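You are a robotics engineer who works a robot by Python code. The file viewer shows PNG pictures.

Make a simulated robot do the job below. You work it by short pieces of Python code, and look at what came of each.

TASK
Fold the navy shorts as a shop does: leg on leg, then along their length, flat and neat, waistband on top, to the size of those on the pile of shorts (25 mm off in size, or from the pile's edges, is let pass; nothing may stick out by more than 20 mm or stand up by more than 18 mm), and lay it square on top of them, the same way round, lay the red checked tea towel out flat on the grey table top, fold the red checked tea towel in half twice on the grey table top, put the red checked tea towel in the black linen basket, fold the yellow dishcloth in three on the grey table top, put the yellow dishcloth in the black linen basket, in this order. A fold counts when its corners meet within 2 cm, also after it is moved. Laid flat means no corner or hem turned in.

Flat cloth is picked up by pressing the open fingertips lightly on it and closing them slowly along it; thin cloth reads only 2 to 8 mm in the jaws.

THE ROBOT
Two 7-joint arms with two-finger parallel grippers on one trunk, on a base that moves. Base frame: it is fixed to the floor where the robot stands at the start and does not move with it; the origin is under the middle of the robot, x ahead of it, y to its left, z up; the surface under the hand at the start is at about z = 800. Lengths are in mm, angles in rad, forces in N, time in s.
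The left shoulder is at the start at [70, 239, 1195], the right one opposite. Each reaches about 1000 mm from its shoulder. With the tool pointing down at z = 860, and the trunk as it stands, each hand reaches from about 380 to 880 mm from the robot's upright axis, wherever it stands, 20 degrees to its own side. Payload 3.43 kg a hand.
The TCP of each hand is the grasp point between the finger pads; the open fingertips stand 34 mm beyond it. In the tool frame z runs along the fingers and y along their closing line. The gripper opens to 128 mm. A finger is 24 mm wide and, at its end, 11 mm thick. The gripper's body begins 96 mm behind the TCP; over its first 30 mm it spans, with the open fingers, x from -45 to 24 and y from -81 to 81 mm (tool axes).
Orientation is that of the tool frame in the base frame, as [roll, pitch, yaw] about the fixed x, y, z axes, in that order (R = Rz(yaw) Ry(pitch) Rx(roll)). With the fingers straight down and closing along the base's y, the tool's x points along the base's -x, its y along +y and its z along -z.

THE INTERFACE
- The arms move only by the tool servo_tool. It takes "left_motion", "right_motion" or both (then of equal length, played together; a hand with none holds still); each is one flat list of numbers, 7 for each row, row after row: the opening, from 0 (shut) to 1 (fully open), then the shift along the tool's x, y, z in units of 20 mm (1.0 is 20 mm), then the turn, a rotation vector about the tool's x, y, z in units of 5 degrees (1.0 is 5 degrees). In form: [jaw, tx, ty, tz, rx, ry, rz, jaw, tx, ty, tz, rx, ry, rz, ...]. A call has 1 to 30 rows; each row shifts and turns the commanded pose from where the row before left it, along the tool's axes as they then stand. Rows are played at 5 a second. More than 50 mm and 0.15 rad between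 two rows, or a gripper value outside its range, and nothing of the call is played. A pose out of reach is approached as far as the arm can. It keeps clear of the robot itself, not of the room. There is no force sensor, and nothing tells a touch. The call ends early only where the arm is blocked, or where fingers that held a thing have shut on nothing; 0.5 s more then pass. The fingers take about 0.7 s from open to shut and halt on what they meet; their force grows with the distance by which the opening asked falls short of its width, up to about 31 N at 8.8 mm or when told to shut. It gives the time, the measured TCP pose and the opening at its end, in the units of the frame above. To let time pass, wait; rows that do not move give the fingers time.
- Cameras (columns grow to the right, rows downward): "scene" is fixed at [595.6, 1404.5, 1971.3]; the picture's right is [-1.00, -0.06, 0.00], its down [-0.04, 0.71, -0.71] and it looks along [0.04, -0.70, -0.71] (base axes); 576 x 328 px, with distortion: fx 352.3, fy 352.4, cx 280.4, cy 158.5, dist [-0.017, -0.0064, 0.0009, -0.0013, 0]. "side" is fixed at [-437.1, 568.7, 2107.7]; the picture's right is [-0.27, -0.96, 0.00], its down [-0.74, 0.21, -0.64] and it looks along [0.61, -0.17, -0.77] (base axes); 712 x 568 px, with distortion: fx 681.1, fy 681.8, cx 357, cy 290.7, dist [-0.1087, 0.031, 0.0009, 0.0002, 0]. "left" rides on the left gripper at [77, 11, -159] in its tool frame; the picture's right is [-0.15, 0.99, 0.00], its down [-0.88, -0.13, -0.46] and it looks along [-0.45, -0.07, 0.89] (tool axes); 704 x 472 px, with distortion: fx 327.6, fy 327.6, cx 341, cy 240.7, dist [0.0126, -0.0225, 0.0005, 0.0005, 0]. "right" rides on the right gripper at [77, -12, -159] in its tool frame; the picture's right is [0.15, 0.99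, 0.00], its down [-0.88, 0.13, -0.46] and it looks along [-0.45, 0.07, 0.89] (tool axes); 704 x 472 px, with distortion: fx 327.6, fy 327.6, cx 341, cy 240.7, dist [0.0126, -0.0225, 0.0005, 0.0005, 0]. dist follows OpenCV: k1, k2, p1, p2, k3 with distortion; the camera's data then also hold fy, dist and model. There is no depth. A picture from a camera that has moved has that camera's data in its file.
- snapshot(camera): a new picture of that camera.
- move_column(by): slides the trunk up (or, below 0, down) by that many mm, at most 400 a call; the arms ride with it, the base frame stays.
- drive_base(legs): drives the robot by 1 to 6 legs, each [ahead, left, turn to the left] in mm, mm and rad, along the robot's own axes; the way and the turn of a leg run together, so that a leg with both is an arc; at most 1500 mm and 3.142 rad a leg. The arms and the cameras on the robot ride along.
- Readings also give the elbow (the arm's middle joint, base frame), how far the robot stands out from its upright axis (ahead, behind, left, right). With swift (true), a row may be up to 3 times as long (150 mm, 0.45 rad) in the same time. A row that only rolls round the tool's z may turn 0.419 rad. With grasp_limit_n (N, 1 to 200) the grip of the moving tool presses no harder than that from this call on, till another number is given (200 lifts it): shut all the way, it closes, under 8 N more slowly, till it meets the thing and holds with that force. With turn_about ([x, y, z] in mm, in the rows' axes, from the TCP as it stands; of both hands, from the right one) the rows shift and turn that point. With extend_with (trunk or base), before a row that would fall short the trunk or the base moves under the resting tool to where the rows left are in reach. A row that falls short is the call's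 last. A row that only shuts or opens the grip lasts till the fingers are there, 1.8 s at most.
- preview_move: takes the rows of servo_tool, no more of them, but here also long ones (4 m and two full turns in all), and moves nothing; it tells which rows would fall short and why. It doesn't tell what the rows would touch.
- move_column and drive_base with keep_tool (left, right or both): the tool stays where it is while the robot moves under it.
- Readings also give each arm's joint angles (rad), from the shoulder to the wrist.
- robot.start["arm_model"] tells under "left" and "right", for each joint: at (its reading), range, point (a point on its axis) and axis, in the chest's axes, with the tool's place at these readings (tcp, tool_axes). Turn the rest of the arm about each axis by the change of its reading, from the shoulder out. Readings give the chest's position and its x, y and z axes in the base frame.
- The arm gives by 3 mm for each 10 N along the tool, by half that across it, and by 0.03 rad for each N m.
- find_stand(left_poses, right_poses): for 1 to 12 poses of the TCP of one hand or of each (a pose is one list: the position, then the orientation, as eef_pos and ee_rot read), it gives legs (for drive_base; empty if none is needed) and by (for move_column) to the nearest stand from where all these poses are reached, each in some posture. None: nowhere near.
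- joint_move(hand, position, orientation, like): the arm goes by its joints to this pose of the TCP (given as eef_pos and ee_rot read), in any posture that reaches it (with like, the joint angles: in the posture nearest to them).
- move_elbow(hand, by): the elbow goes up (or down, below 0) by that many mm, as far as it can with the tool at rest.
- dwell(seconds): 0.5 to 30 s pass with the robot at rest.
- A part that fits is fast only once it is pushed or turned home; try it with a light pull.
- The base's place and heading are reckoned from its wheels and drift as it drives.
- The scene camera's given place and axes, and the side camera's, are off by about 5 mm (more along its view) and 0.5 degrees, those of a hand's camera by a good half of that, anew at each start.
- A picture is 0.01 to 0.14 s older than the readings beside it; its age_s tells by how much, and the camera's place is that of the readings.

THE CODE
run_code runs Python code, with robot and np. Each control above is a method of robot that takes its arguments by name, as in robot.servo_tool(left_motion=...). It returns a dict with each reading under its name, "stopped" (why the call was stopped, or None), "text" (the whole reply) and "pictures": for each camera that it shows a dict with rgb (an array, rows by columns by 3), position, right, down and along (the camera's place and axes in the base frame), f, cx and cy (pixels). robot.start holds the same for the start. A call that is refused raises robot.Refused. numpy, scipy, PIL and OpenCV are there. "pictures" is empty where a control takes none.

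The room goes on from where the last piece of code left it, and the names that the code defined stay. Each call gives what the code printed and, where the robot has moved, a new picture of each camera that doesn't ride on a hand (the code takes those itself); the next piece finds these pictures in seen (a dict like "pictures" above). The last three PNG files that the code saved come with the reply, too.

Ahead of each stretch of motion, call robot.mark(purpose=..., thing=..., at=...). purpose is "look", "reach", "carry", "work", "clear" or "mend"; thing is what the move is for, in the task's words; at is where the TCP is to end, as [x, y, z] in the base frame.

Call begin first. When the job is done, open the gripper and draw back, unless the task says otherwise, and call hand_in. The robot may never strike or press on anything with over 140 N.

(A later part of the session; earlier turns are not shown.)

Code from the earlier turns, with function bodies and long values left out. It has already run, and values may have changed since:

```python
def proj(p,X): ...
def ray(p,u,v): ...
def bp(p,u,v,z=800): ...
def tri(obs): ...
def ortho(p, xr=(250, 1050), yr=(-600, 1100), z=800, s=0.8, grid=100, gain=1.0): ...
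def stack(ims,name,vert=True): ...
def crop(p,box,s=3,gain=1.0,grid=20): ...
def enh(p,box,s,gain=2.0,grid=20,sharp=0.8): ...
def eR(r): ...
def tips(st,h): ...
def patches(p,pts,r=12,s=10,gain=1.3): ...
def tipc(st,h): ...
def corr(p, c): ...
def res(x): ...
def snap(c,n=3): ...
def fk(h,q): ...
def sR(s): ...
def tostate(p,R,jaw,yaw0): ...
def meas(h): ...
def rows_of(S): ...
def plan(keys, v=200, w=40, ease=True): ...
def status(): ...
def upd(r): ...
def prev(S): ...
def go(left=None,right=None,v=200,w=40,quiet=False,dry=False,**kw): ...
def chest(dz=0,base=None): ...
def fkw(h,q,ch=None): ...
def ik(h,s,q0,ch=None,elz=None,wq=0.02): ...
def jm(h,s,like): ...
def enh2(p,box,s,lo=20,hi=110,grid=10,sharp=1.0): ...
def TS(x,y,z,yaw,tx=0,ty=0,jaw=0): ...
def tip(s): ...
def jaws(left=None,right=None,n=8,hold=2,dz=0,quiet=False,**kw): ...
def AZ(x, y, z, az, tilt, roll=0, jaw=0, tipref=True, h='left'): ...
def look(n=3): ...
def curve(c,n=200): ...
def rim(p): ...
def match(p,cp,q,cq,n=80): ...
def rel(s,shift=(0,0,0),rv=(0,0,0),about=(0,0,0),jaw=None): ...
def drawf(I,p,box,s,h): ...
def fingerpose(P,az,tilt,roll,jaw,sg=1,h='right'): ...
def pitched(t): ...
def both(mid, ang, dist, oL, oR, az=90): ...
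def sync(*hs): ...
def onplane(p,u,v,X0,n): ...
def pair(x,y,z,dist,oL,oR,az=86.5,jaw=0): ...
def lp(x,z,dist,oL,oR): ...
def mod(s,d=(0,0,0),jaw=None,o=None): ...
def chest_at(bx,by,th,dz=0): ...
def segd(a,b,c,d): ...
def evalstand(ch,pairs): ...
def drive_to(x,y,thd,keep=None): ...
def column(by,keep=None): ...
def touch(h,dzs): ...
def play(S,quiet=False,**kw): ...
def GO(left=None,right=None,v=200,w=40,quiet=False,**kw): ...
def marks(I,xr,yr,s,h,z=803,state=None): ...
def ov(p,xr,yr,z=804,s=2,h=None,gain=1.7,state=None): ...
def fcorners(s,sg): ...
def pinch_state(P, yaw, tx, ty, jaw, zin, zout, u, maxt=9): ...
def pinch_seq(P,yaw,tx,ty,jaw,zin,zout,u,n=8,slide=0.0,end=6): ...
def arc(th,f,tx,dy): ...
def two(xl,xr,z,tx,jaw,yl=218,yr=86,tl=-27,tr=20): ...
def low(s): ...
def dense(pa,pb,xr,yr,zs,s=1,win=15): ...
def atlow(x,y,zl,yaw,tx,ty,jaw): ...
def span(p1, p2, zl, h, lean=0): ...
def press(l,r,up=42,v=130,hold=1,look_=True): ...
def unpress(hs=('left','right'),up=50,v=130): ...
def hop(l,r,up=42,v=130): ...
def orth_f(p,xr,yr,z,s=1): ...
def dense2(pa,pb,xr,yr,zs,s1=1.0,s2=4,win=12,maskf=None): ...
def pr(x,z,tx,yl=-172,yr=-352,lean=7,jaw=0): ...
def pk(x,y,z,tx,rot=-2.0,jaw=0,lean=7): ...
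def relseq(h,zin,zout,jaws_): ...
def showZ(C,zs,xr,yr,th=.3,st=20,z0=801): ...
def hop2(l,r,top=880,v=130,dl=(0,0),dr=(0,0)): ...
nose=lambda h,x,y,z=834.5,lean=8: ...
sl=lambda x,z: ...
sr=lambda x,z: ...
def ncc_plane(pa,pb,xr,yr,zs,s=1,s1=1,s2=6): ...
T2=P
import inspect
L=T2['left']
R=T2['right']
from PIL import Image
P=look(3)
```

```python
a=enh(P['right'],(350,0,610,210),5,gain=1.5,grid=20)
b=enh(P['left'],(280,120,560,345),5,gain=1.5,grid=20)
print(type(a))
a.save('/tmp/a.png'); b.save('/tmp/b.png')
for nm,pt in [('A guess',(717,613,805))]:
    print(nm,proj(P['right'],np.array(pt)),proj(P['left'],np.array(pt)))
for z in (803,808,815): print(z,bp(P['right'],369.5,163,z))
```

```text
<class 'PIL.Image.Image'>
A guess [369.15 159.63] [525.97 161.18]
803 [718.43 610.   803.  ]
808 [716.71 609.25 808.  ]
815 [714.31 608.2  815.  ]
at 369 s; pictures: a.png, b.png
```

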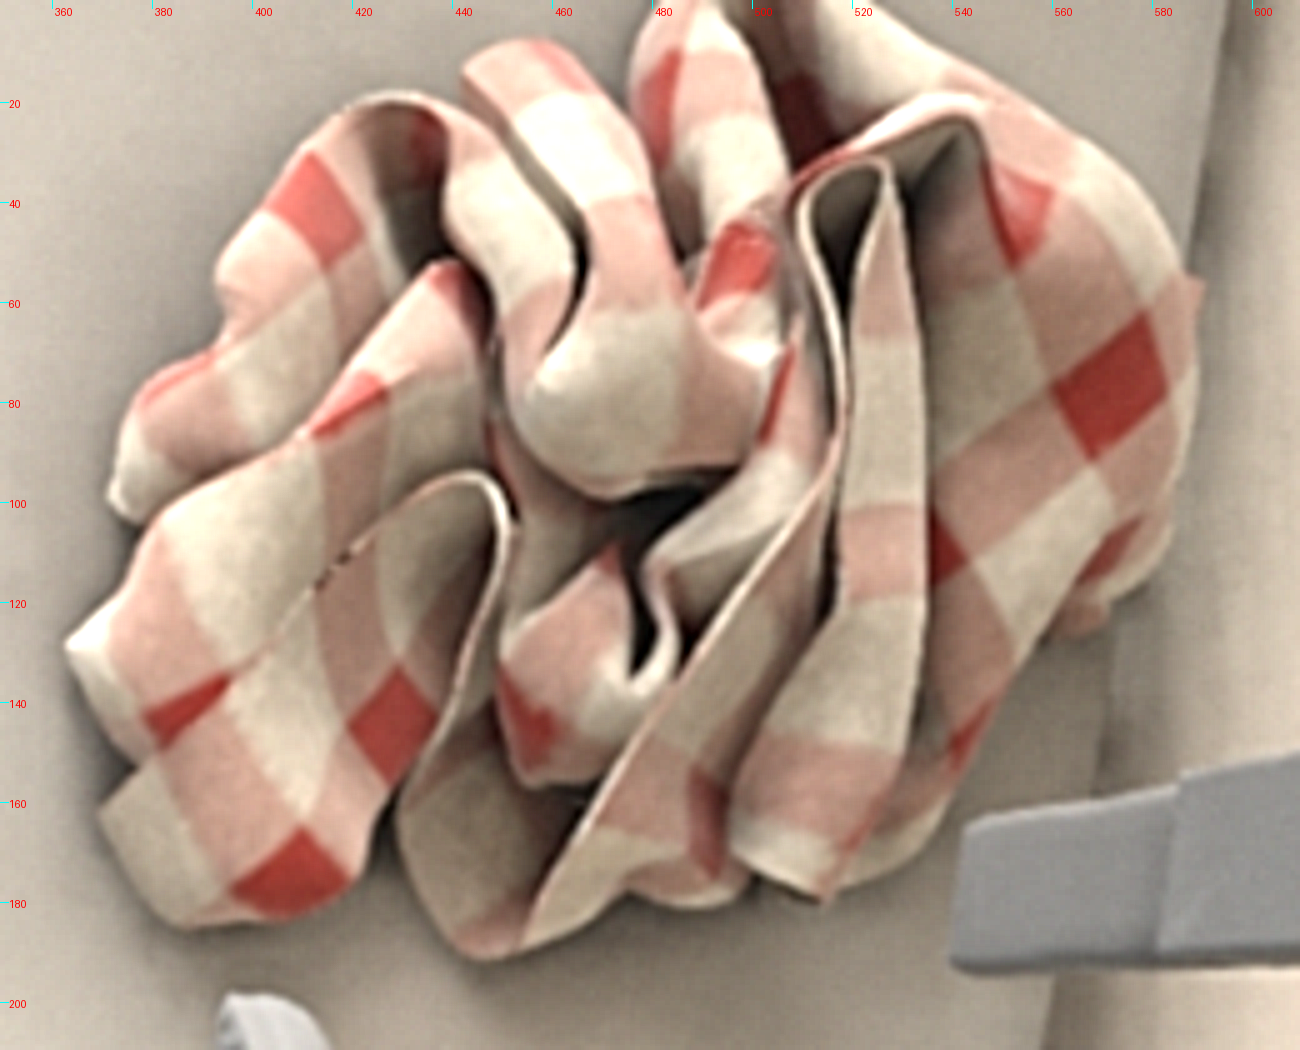

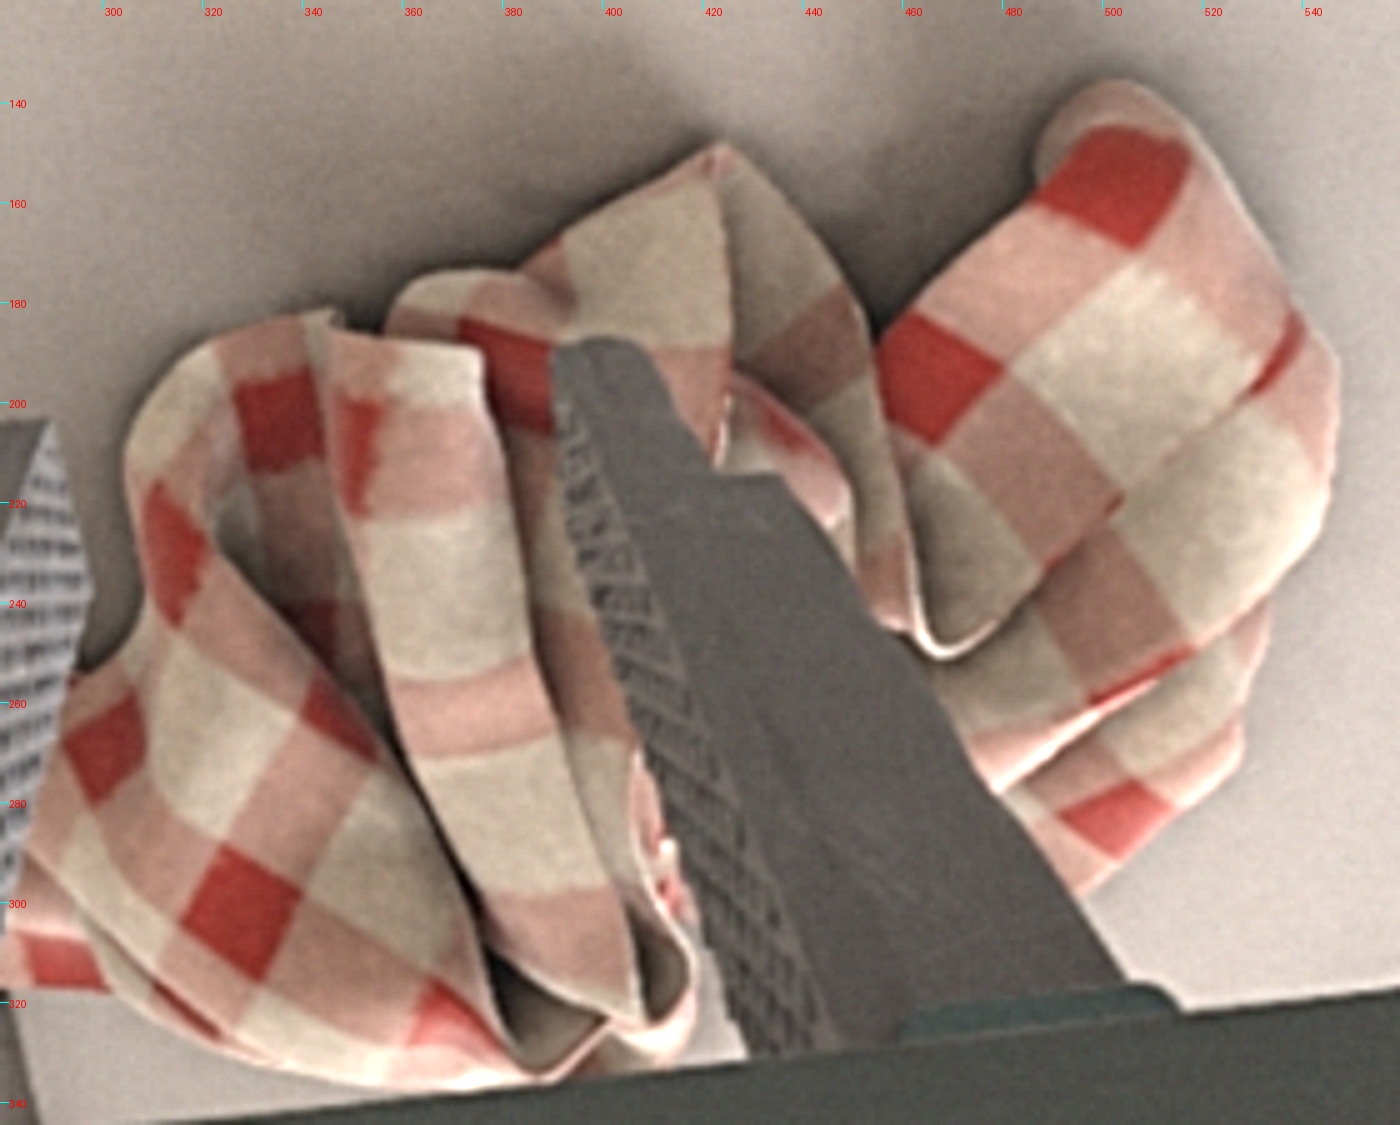

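```python
L=P['left'];R=P['right']
pts=[('D',(375.5,189.5),(496,170)),('hem b/p',(376,201),(496,165)),('hem p/b',(380,222),(503,147)),('pink1',(386,250.5),(517,120)),
('short hem b/p',(355,187),(510,176.5)),('red top',(356,200),(515,168)),('red bot',(354,223),(527,151)),('foldtip',(345,185),(515,179)),
('under red a',(371,183),(494,175)),('under red b',(390,189),(488,170)),('wall tip',(423,151),(452,188)),('wall hem b/p',(425,189),(465,166)),
('A hem red',(538,183),(378,144)),('A hem red2',(530,198),(395,135)),('red1 c1',(518,150),(395,176)),('red1 c2',(506,169),(410,165)),('red1 c3',(486,159),(421,174)),
('lobe',(547,192),(363,129))]
for n,a,b in pts:
    X,res=tri([(L,*a),(R,*b)]); print(n,np.round(X,1),np.round(np.array(res),1).tolist())
print(sR(TS(0,0,0,90,35,20,40)))
```

```text
D [846.2 614.7 834. ] [[-0.1, 1.0], [-0.4, 0.7]]
hem b/p [846.2 622.1 834.5] [[0.3, -2.1], [1.0, -1.6]]
hem p/b [844.3 638.6 843.2] [[0.2, -1.7], [0.9, -1.3]]
pink1 [841.5 659.5 859.4] [[-0.0, 0.1], [-0.1, 0.1]]
short hem b/p [863.  609.9 835.8] [[-0.1, 0.9], [-0.4, 0.7]]
red top [862.8 618.7 841.6] [[-0.0, 0.1], [-0.1, 0.1]]
red bot [866.  635.2 850.9] [[0.0, -0.1], [0.1, -0.1]]
foldtip [871.5 608.1 833.5] [[-0.1, 1.2], [-0.5, 0.9]]
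under red a [849.7 610.5 827.7] [[-0.1, 0.9], [-0.3, 0.6]]
under red b [833.9 613.5 837.8] [[-0.0, 0.1], [-0.0, 0.1]]
wall tip [804.8 591.1 822.1] [[-0.3, 2.3], [-0.7, 1.7]]
wall hem b/p [805.7 614.9 839.9] [[0.2, -1.2], [0.5, -0.9]]
A hem red [715.8 624.6 829.7] [[0.0, -0.1], [0.0, -0.1]]
A hem red2 [726.2 631.6 843.3] [[-0.1, 0.3], [-0.1, 0.3]]
red1 c1 [734.9 595.7 833.2] [[-0.2, 1.1], [-0.3, 0.8]]
red1 c2 [745.3 606.8 841.4] [[-0.1, 0.8], [-0.2, 0.6]]
red1 c3 [759.3 599.4 837.6] [[-0.4, 2.2], [-0.6, 1.6]]
lobe [702.9 638.2 818.6] [[-0.1, 0.6], [-0.2, 0.5]]
[[ 0.1  -0.82  0.56]
 [-0.94  0.1   0.32]
 [-0.32 -0.56 -0.76]]
at 369 s; pictures: none, as the robot has not moved
```

```python
def cdir(yaw,tx,ty,u):
    Rm=sR(TS(0,0,0,yaw,tx,ty,0)); c=Rm[:,1]
    return c if c[:2]@np.array(u)>0 else -c
def padstate(N,yaw,tx,ty,jaw,u,back=0):
    # N: tip of the fixed pad; u: plan direction from the fixed pad to the moving one
    c=cdir(yaw,tx,ty,u); a=sR(TS(0,0,0,yaw,tx,ty,0))[:,2]
    p=np.array(N,float)+c*jaw/2-a*back
    return TS(*p,yaw,tx,ty,jaw)
ND=(842,623,829)
s1=padstate(ND,90,8,20,42,(1,0),back=32)
print(s1,tip(s1))
robot.mark(purpose="reach",thing="red checked tea towel",at=[float(v) for v in padstate(ND,90,8,20,42,(1,0))[:3]])
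GO(left=[s1],v=120,w=40)
P=look(3)
a=enh(P['left'],(240,110,480,330),5,gain=1.5,grid=20); a.save('/tmp/a.png')
b=enh(P['right'],(420,40,660,240),5,gain=1.5,grid=20); b.save('/tmp/b.png')
for pt in [(846.2,614.7,834),(871.5,608,833.5),ND]: print(proj(P['left'],np.array(pt,float)))
```

```text
[853.8  599.99 893.25  90.     8.    20.    42.  ] [858.43 611.59 861.63]
left meas [854.3 600.2 893.   90.    8.1  19.9  41.8] err [ 0.5  0.2 -0.3 -0.   0.1 -0.1] q [ 1.44  0.08 -1.99  0.84 -1.73  1.33 -0.65] elb [578.0, 722.0, 1246.0]
right meas [653.3 547.8 960.6 -90.   12.1  21.9  59.8] err [ 0.2  0.4 -0.2 -0.   0.1 -0.1] q [ 1.24  0.33 -1.52  1.8  -2.05  1.17 -0.13] elb [514.0, 134.0, 1184.0]
t 370.3 chest [77.2, 506.6, 1317.1] base [71.9, 504.9, -0.058]
[363.34 189.44]
[325.05 184.02]
[370.9  193.66]
at 370 s; pictures: scene, side, a.png, b.png
```

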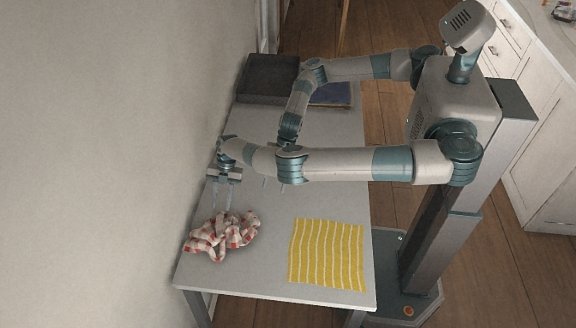

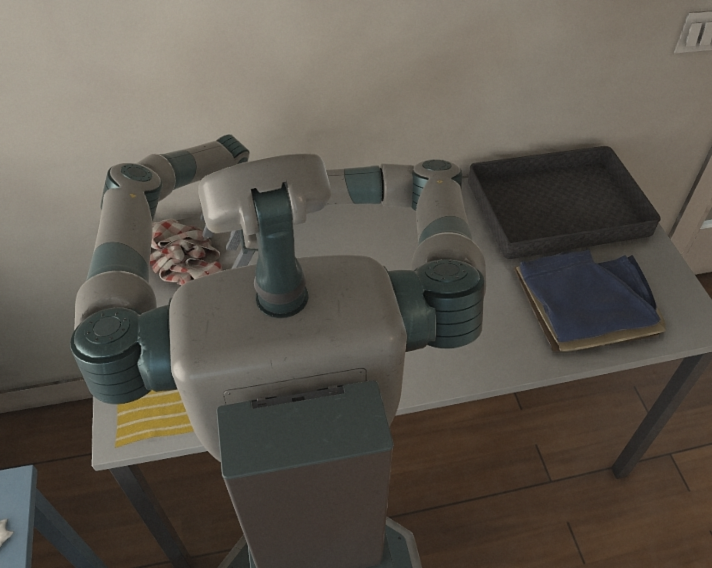

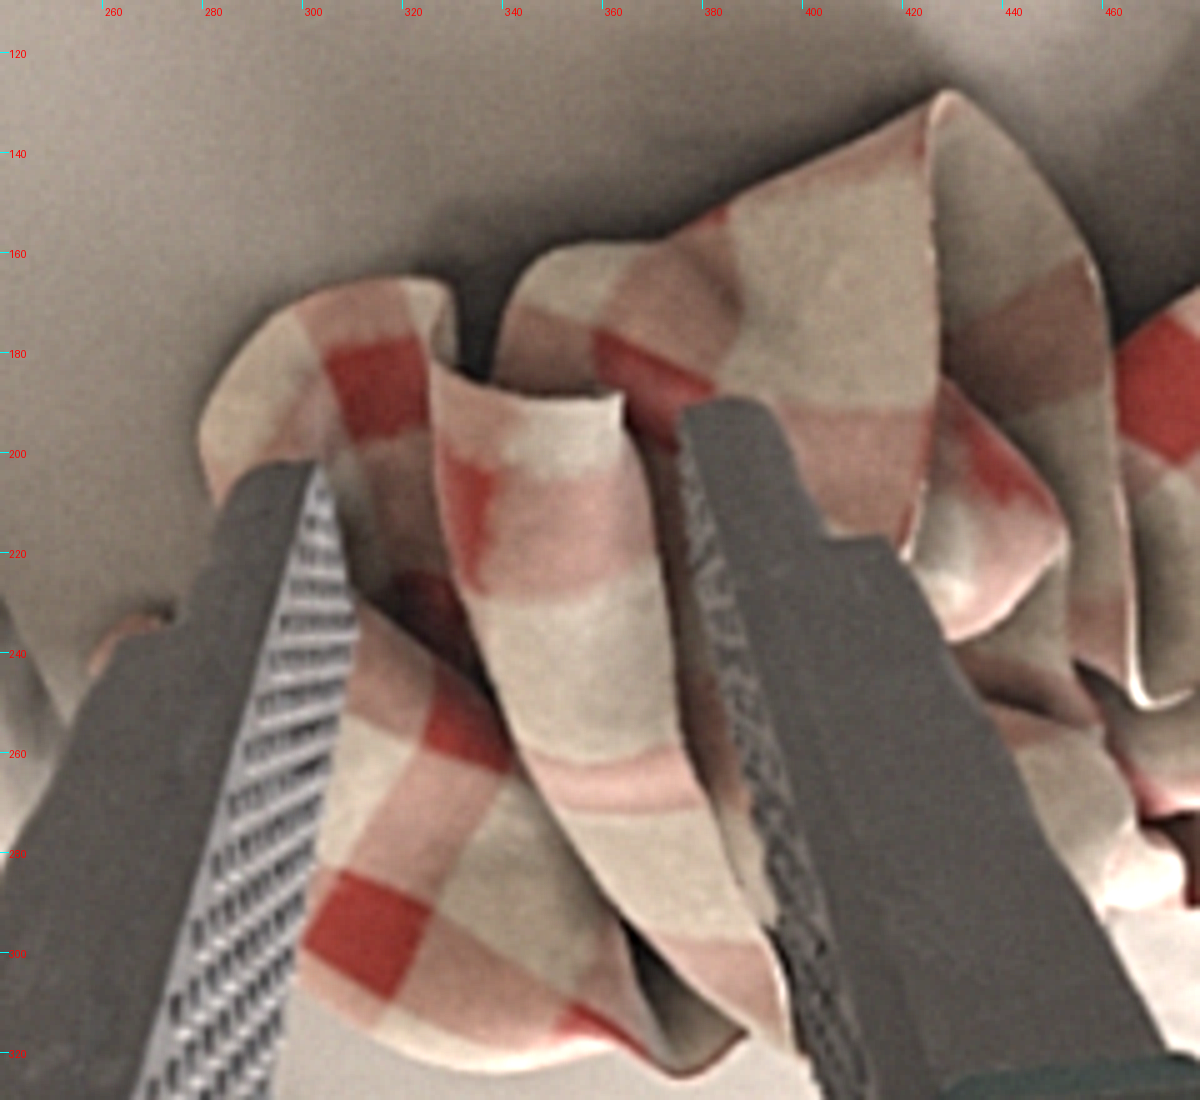

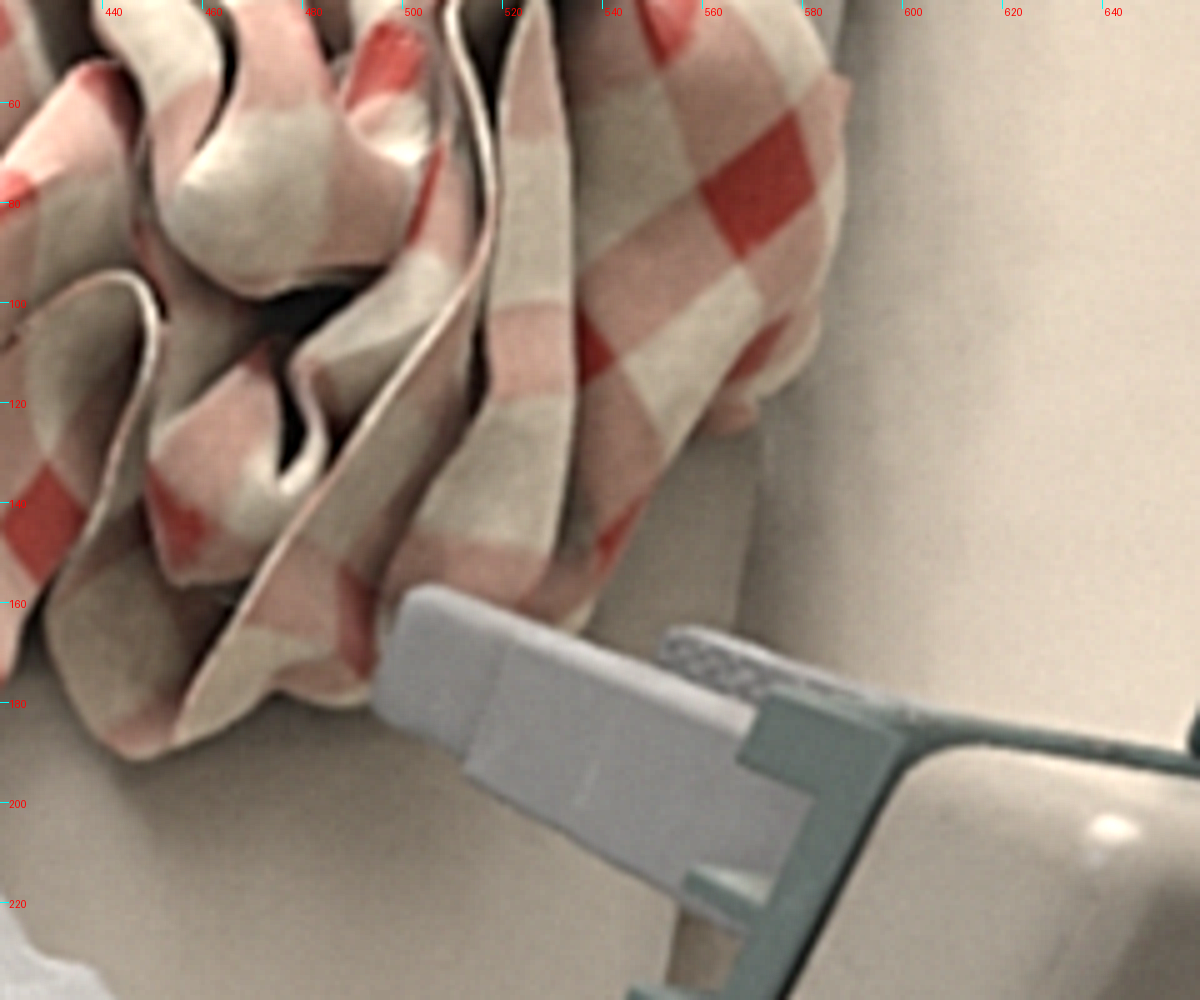

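```python
ND=(842,623,829.5)
GO(left=[padstate(ND,90,8,20,42,(1,0))],v=70,w=40,quiet=True)
P=look(2)
a=enh(P['left'],(240,110,480,330),3,gain=1.5,grid=20)
seq=[padstate(ND,90,8,20,j,(1,0)) for j in (37,32,27,22,17,12,7,2)]
last=seq[-1].copy(); last[6]=0
seq+= [last]*3
play({'left':seq})
P=look(2)
b=enh(P['left'],(240,110,480,330),3,gain=1.5,grid=20)
stack([a,b],'/tmp/a.png',vert=False)
enh(P['right'],(420,40,660,240),5,gain=1.5,grid=20).save('/tmp/b.png')
```

```text
left meas [841.  612.1 861.8  89.7   8.   19.9   2.5] err [ 2.6  0.7  0.5 -0.3 -0.  -0.1] q [ 1.4   0.11 -2.01  0.88 -1.76  1.29 -0.61] elb [575.0, 735.0, 1231.0]
right meas [653.4 547.5 960.4 -90.1  12.1  21.9  59.8] err [ 0.3  0.1 -0.4 -0.1  0.1 -0.1] q [ 1.24  0.33 -1.52  1.8  -2.05  1.17 -0.13] elb [514.0, 133.0, 1184.0]
t 379.3 chest [77.3, 506.3, 1317.1] base [71.9, 504.9, -0.058]
at 379 s; pictures: scene, side, a.png, b.png
```

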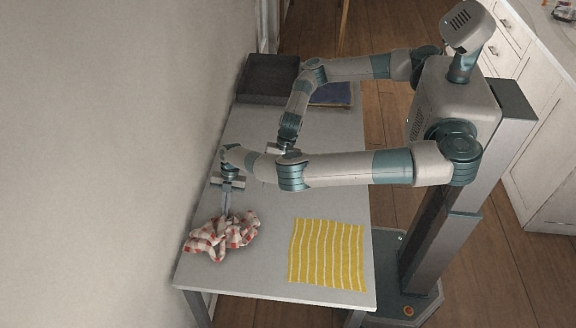

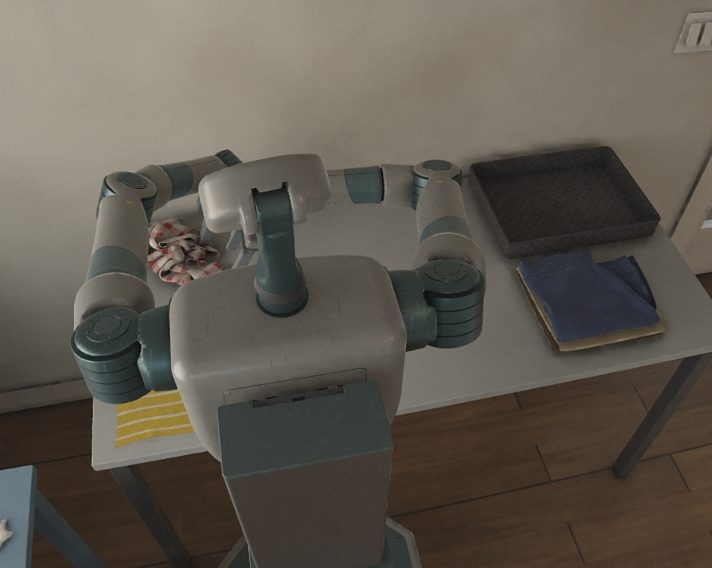

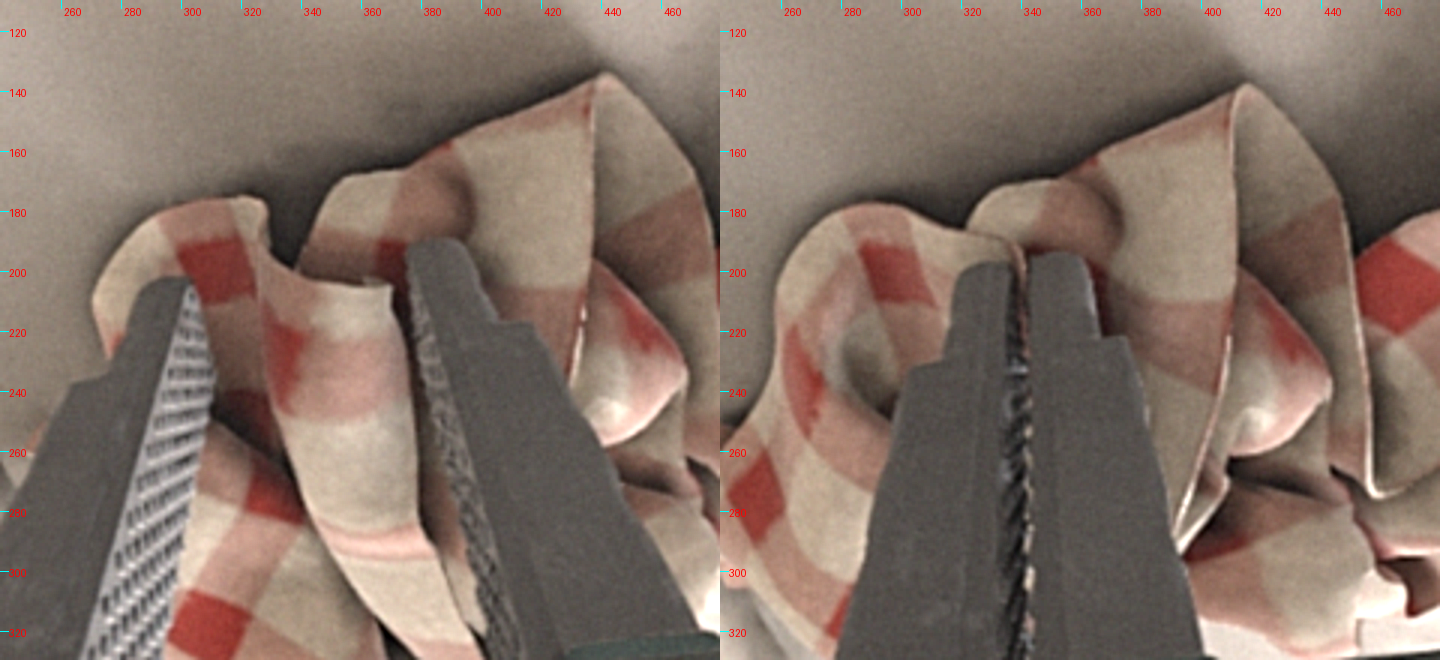

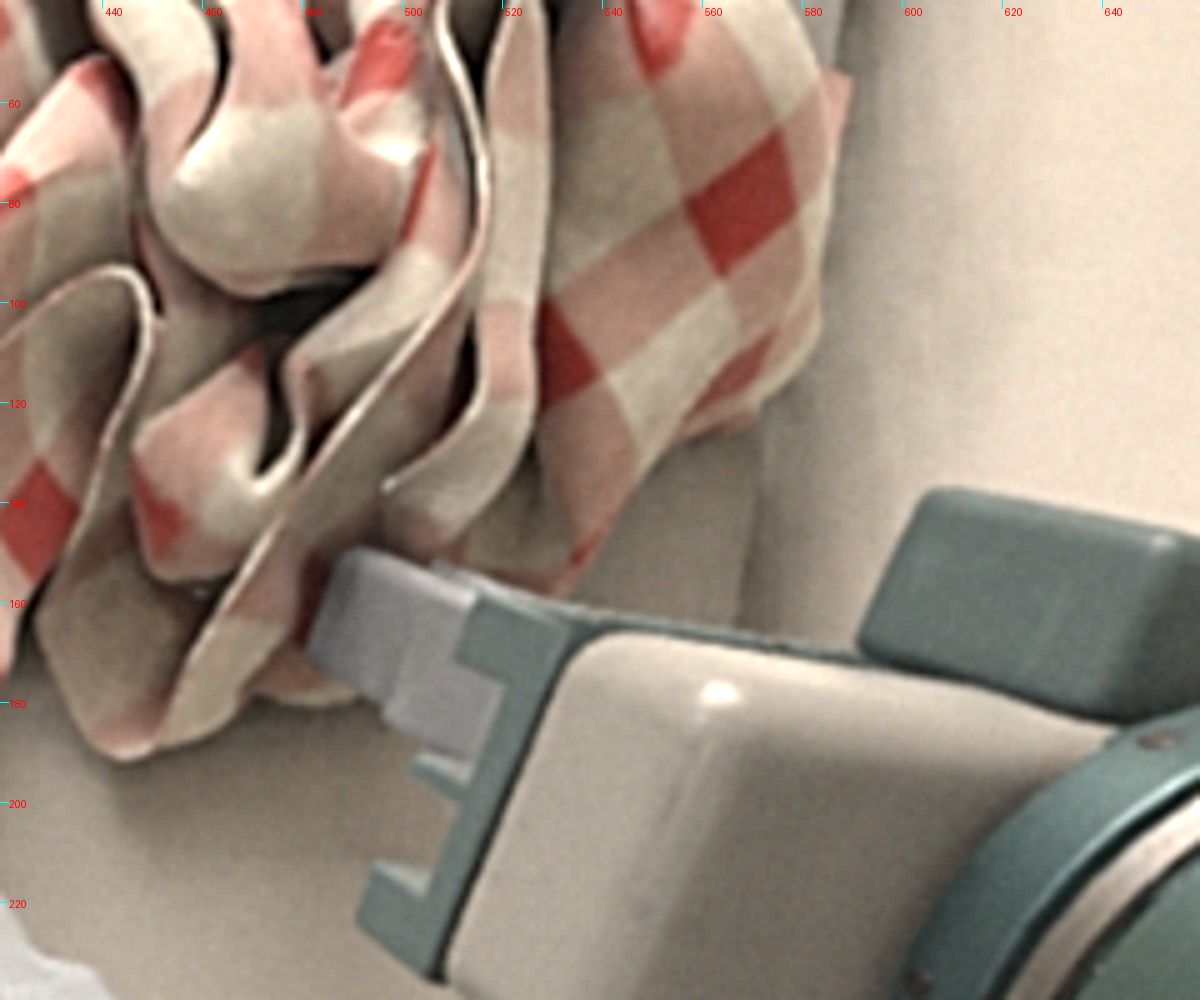

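```python
TA=P
l1=TS(842,635,865,100,8,14,0); l2=TS(838,690,905,150,6,0,0)
r1=TS(675,578,895,-80,14,18,45); r2=TS(698,598,852,-70,16,14,30)
go(left=[l1,l2],right=[r1,r2],dry=True)
robot.mark(purpose="reach",thing="red checked tea towel",at=[float(v) for v in TS(718,607,803,-70,16,14,30)[:3]])
GO(left=[l1,l2],right=[r1,r2],v=110,w=45)
P=look(3)
enh(P['right'],(280,60,520,300),5,gain=1.5,grid=20).save('/tmp/b.png')
Image.fromarray(np.clip(P['left']['rgb'],0,255).astype('uint8')).resize((1408,944),Image.LANCZOS).save('/tmp/l.png')
```

```text
preview 10 rows: every row is in reach
left meas [836.1 692.4 939.  149.9   6.   -0.2   2.5] err [ 1.7  2.4  0.2 -0.1 -0.  -0.2] q [ 1.5   0.49 -1.84  1.21 -1.61  1.18  0.28] elb [554.0, 894.0, 1279.0]
right meas [689.2 590.9 883.3 -70.   15.9  13.8  31.7] err [ 0.5  1.  -0.4  0.  -0.1 -0.2] q [ 1.23  0.13 -1.68  1.53 -2.16  1.12 -0.46] elb [528.0, 215.0, 1172.0]
t 382.1 chest [77.2, 507.8, 1317.3] base [71.9, 504.9, -0.058]
at 382 s; pictures: scene, side, b.png, l.png
```

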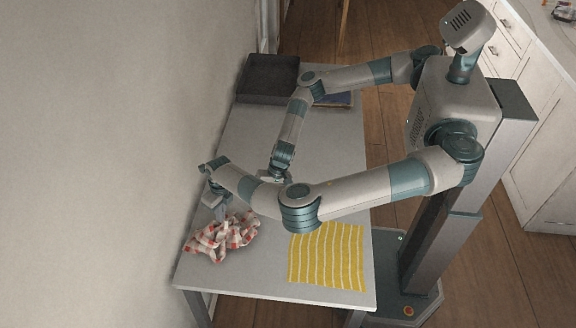

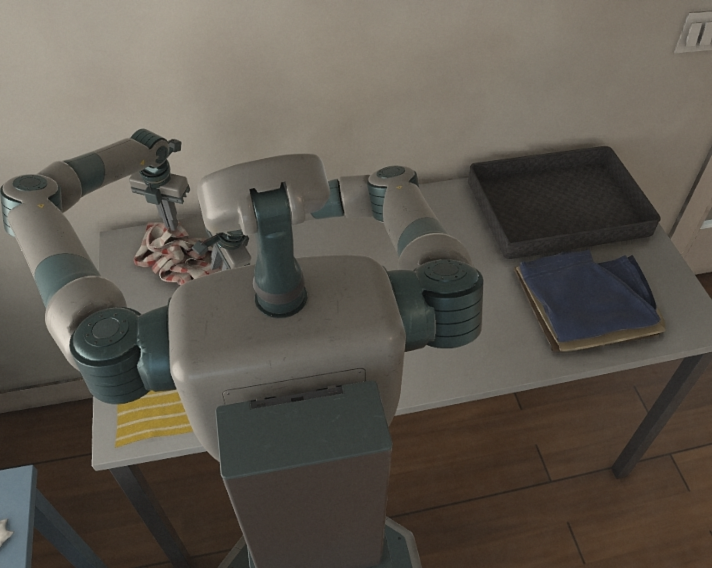

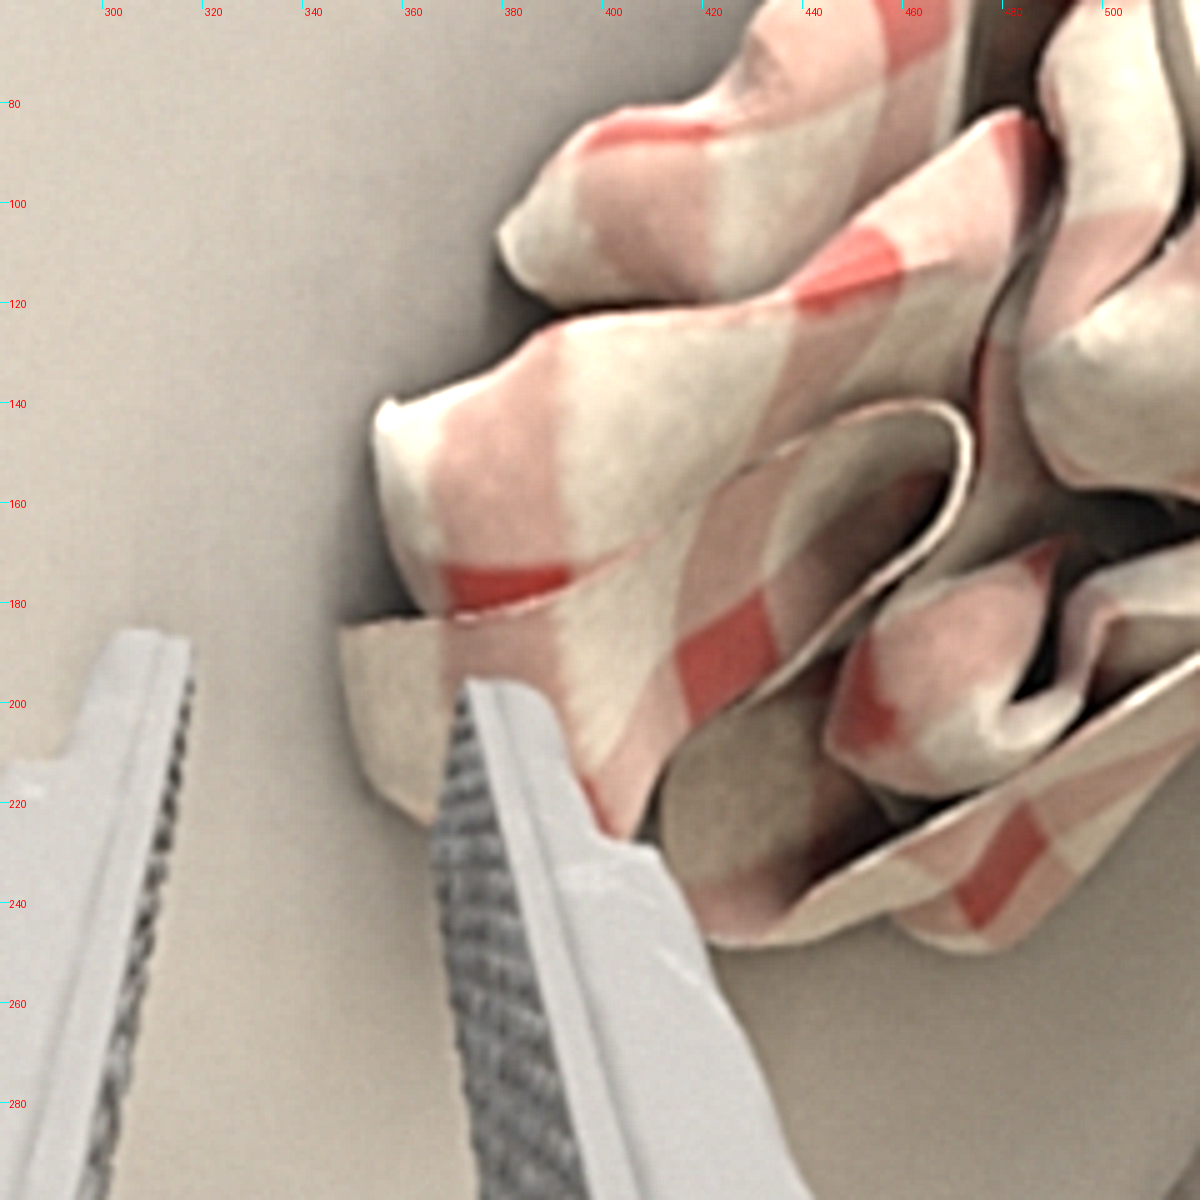

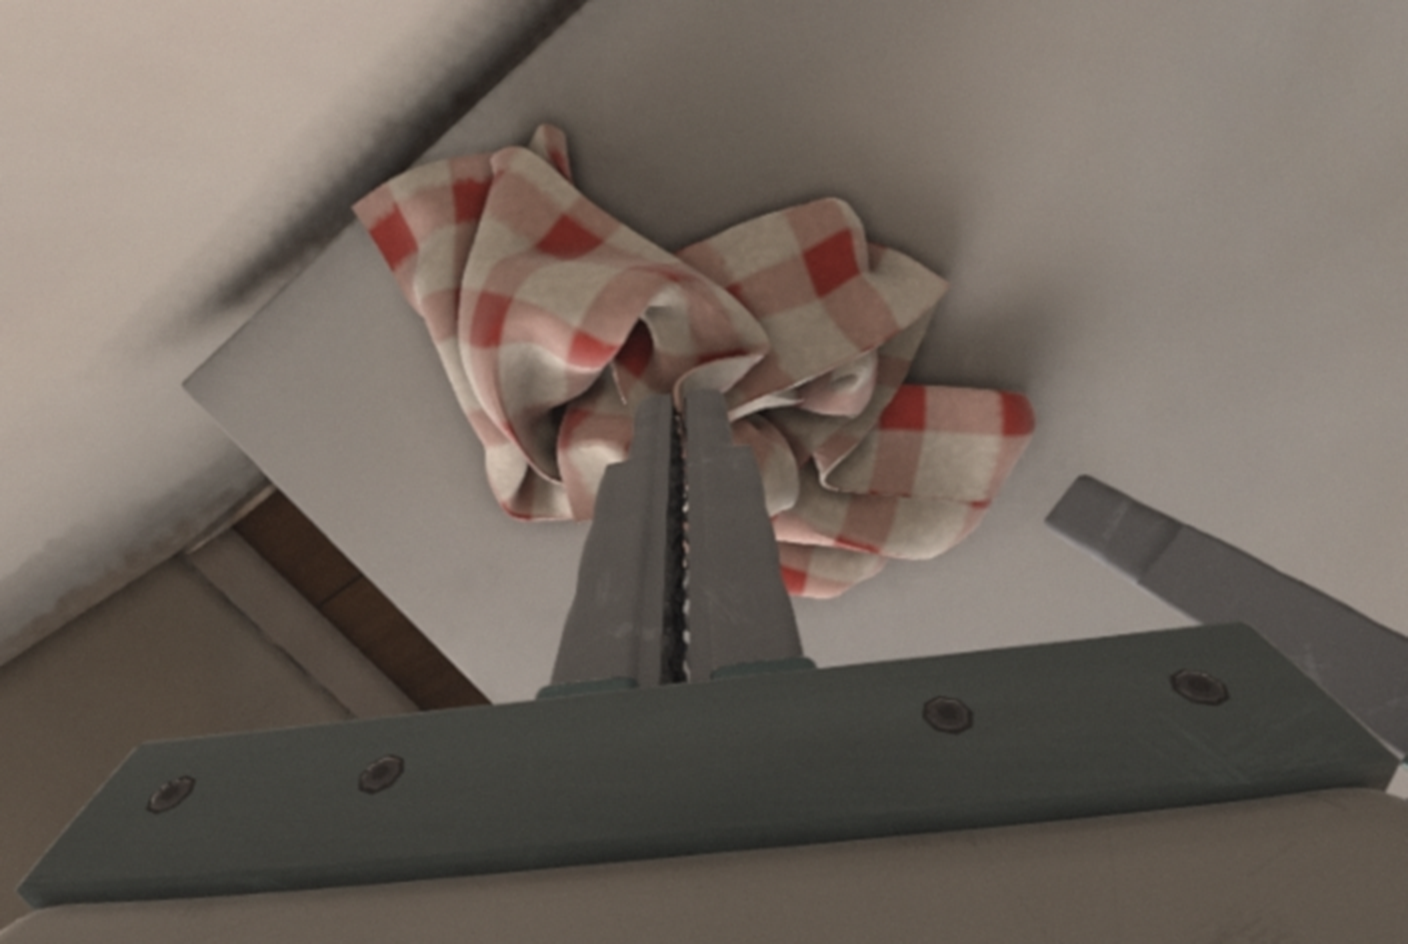

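```python
TB=P
R0=TA['right'];R1=TB['right']
enh(R0,(350,110,430,200),11,gain=1.5,grid=10).save('/tmp/a.png')
enh(R1,(335,130,415,235),10,gain=1.5,grid=10).save('/tmp/b.png')
print(R0['position'],R1['position'])
```

```text
[ 606.56  560.09 1129.34] [ 608.12  620.53 1036.59]
at 382 s; pictures: a.png, b.png
```

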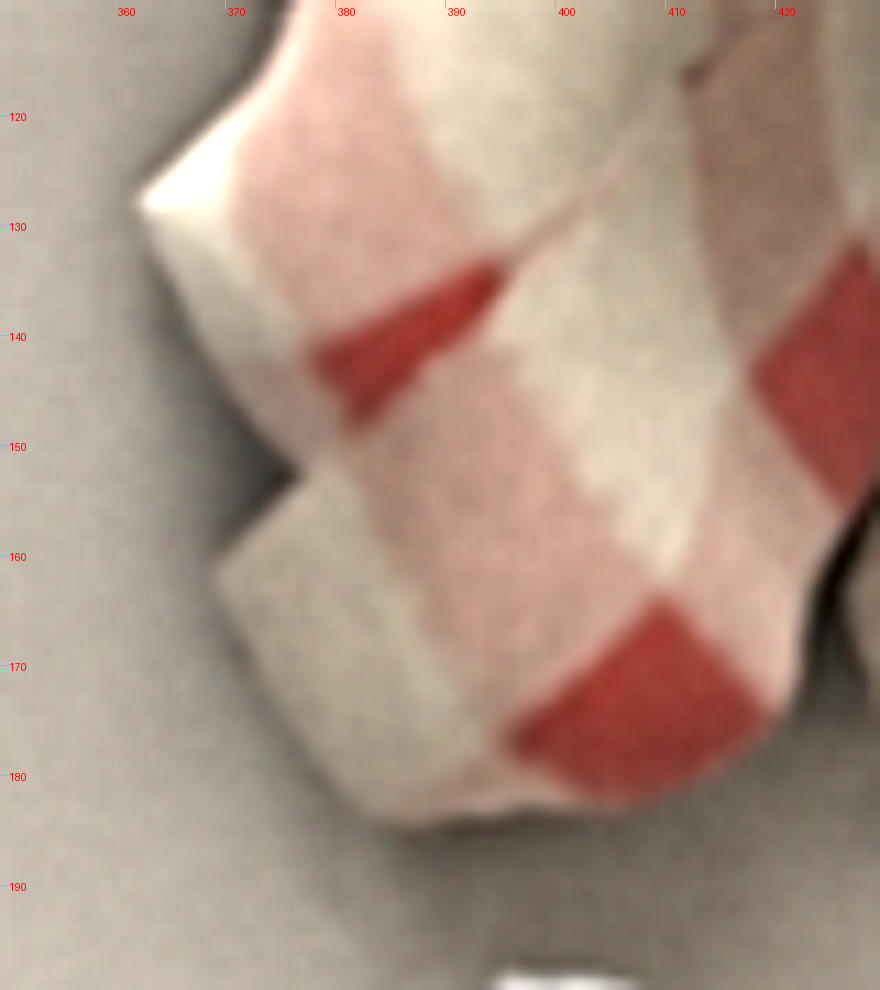

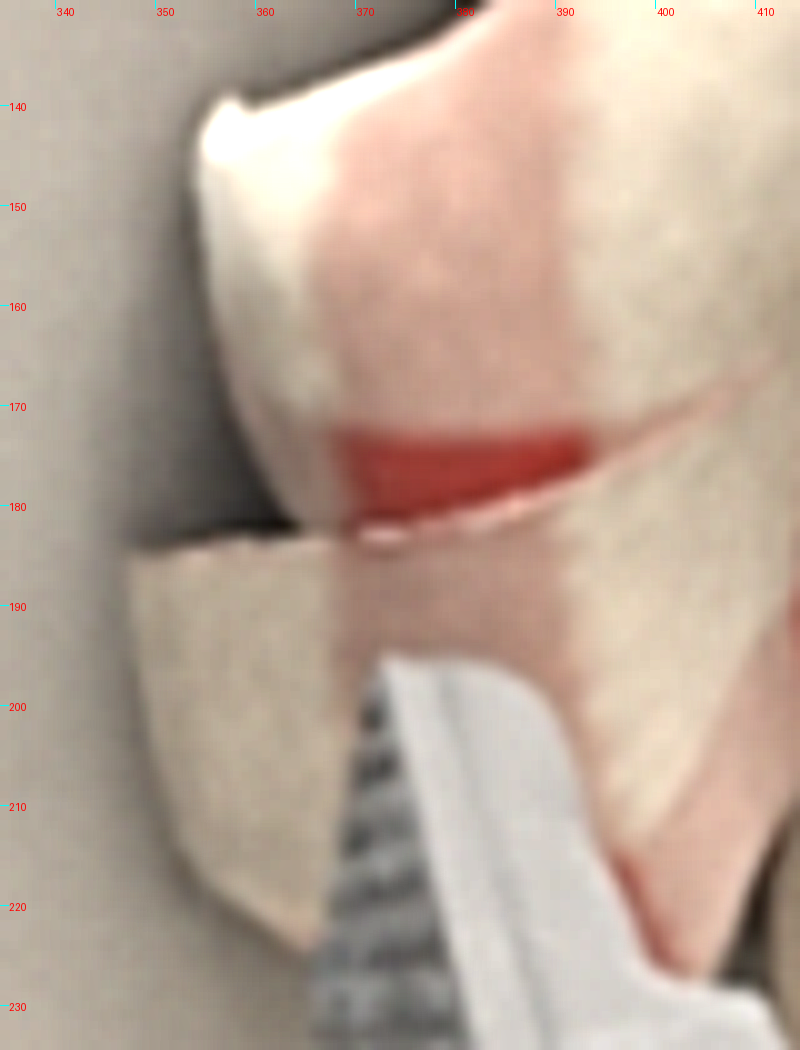

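```python
for n,a,b in [('A',(369,161.5),(347,184.5)),('hem b/p',(381,150),(368,183)),('under red',(377.5,142),(367.5,172.5)),('under red r',(395,133),(394,172)),('under hem p',(370,143),(358,168)),('lobe tip',(362.5,128),(355,143)),('red1 top',(409.5,163),(396,213.5)),('red2',(417.5,143.5),(414,190)),('bend',(381,182),(353,216))]:
    X,res=tri([(R0,*a),(R1,*b)]); print(n,np.round(X,1),np.round(np.array(res),1).tolist())
L1=TB['left']
print(proj(L1,np.array([717,610,806.])),proj(L1,np.array([746,598,836.])))
enh(L1,(420,170,560,290),8,gain=1.5,grid=10).save('/tmp/a.png')
```

```text
A [720.6 612.  794. ] [[-0.2, 0.1], [0.3, -0.0]]
hem b/p [722.6 620.3 821.3] [[-0.1, 0.1], [0.1, -0.0]]
under red [717.2 626.8 823.8] [[-0.1, 0.1], [0.2, -0.0]]
under red r [729.3 634.7 835.9] [[-0.0, 0.0], [0.0, -0.0]]
under hem p [712.8 626.7 815.3] [[0.1, -0.0], [-0.1, 0.0]]
lobe tip [706.4 642.1 805.8] [[-0.0, 0.0], [0.1, -0.0]]
red1 top [747.9 609.4 834.4] [[-0.2, 0.1], [0.3, -0.1]]
red2 [758.2 630.7 826.3] [[-0.1, 0.0], [0.1, -0.0]]
bend [733.1 591.5 803.2] [[-0.1, 0.0], [0.1, -0.0]]
[497.56 230.82] [507.62 208.9 ]
at 382 s; pictures: a.png
```

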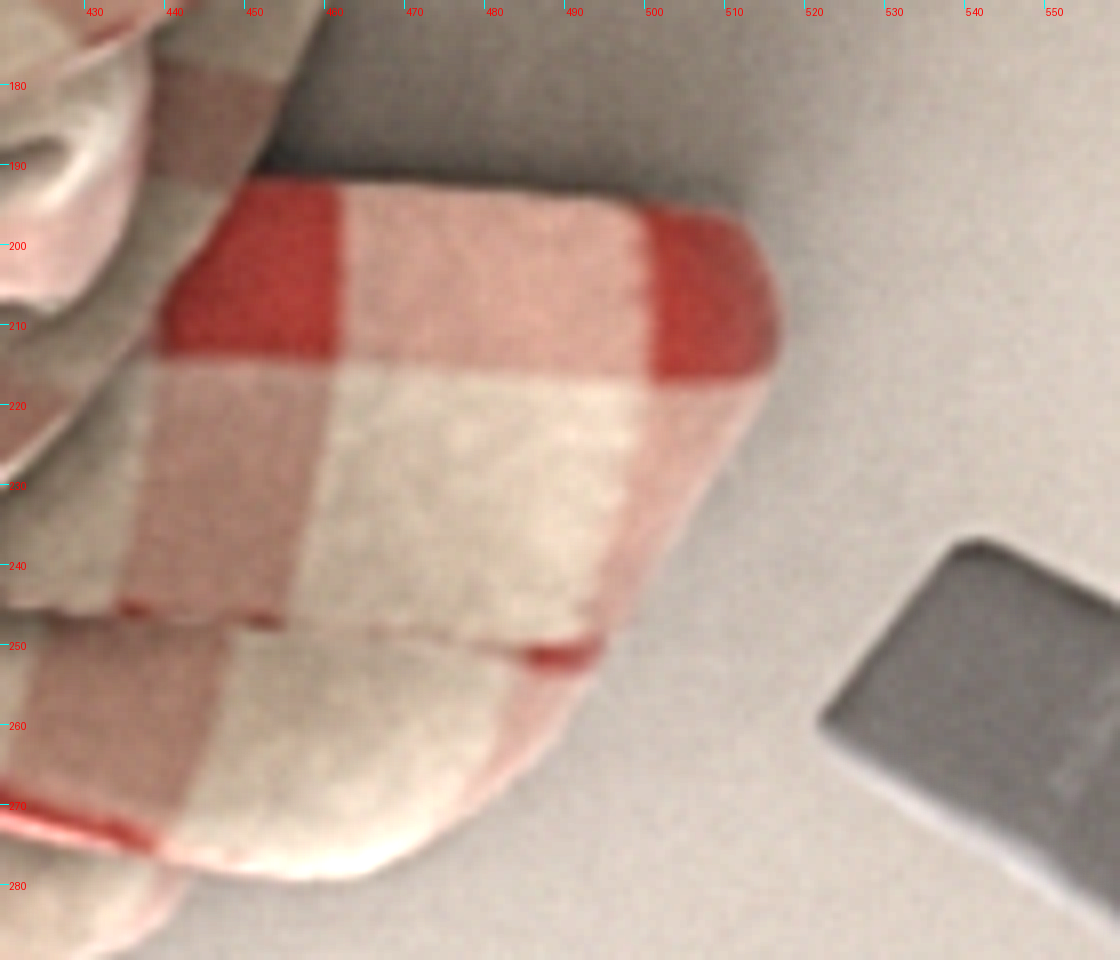

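```python
A=np.array([718,610.5]); az=np.radians(30); n=np.array([np.cos(az),np.sin(az)]); tw=np.array([np.sin(az),-np.cos(az)])
def rs(s,z,tilt,jaw,t=7):
    p=A+n*s+tw*t
    tx,ty=np.degrees(np.arctan(np.tan(np.radians(tilt))*n))
    return padstate((p[0],p[1],z),-60,tx,ty,jaw,-n)
ks=[rs(0,840,14,42),rs(8,830,11,42),rs(16,818,6,42),rs(21,806,0,42)]
for k in ks: print(np.round(k,1),round(low(k),1))
l=[TS(838,692,905,165,6,-8,0),TS(838,694,905,175,6,-12,0),TS(838,695,905,182,6,-14,0),TS(838,695,905,185,6,-15,0)]
go(left=l,right=ks,dry=True)
```

```text
Traceback (most recent call last):
  File "code149", line 6, in padstate
    c=cdir(yaw,tx,ty,u); a=sR(TS(0,0,0,yaw,tx,ty,0))[:,2]
  File "code149", line 2, in cdir
    Rm=sR(TS(0,0,0,yaw,tx,ty,0)); c=Rm[:,1]
          ~~^^^^^^^^^^^^^^^^^^^
  File "code13", line 3, in TS
    s=np.array([x,y,z,yaw,tx,ty,jaw],float);s[:3]-=34*sR(s)[:,2];return s
                                                      ~~^^^
  File "code8", line 5, in sR
    return Rot.from_rotvec(np.radians([s[5],-s[4],0])).as_matrix()@Rot.from_euler('z',s[3],degrees=True).as_matrix()@R0
           ~~~~~~~~~~~~~~~~~~~~~~~~~~~~~~~~~~~~~~~~~~~~~~~~~~~~~~~~~~~~~~~~~~~~~~~~~~~~~~~~~~~~~~~~~~~~~~~~~~~~~~~~~^~~
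ValueError: matmul: Input operand 1 does not have enough dimensions (has 0, gufunc core with signature (n?,k),(k,m?)->(n?,m?) requires 1)
at 382 s; pictures: none, as the robot has not moved
```

```python
RA0=R0; RA1=R1
R0=np.diag([-1.,1.,-1.])
import types,builtins
used={}
def names(co):
    s=set(co.co_names)
    for c in co.co_consts:
        if isinstance(c,types.CodeType): s|=names(c)
    return s
G=globals()
for k,v in list(G.items()):
    if isinstance(v,types.FunctionType) and v.__globals__ is G:
        for nm in names(v.__code__):
            if nm in G and not isinstance(G[nm],(types.FunctionType,types.ModuleType,type)): used.setdefault(nm,[]).append(k)
for k,v in used.items(): print(k,v)
print(np.round(sR(TS(0,0,0,90,35,20,40)),2))
ks=[rs(0,840,14,42),rs(8,830,11,42),rs(16,818,6,42),rs(21,806,0,42)]
for k in ks: print(np.round(k,1),round(low(k),1))
l=[TS(838,692,905,165,6,-8,0),TS(838,694,905,175,6,-12,0),TS(838,695,905,182,6,-14,0),TS(838,695,905,185,6,-15,0)]
go(left=l,right=ks,dry=True)
```

```text
CC ['snap']
robot ['_snap', 'play', 'prev', 'jm', 'drive_to', 'column', 'GO']
T ['fk', 'tostate', 'rows_of', 'plan', 'chest', 'fkw', 'ik']
AM ['fk', 'ik']
R0 ['sR', 'tostate']
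r_ ['tostate', 'plan', 'ik']
CMD ['meas', 'plan', 'status', 'play', 'jm', 'jaws', 'sync', 'drive_to', 'touch', 'unpress', 'hop', 'relseq', 'hop2']
ST ['meas', 'status', 'upd', 'chest', 'drive_to']
LIM ['plan']
x ['ik']
cams ['look']
u ['pitched']
a ['pitched']
QN ['evalstand']
tw ['rs']
n ['rs']
A ['rs']
[[ 0.1  -0.82  0.56]
 [-0.94  0.1   0.32]
 [-0.32 -0.56 -0.76]]
[696.7 590.1 867.9 -60.   12.2   7.1  42. ] 826.7
[704.9 594.9 859.3 -60.    9.6   5.6  42. ] 819.5
[714.2 600.2 849.6 -60.    5.2   3.   42. ] 812.3
[721.5 604.4 840.  -60.    0.    0.   42. ] 806.0
preview 7 rows: every row is in reach
at 382 s; pictures: scene, side
```

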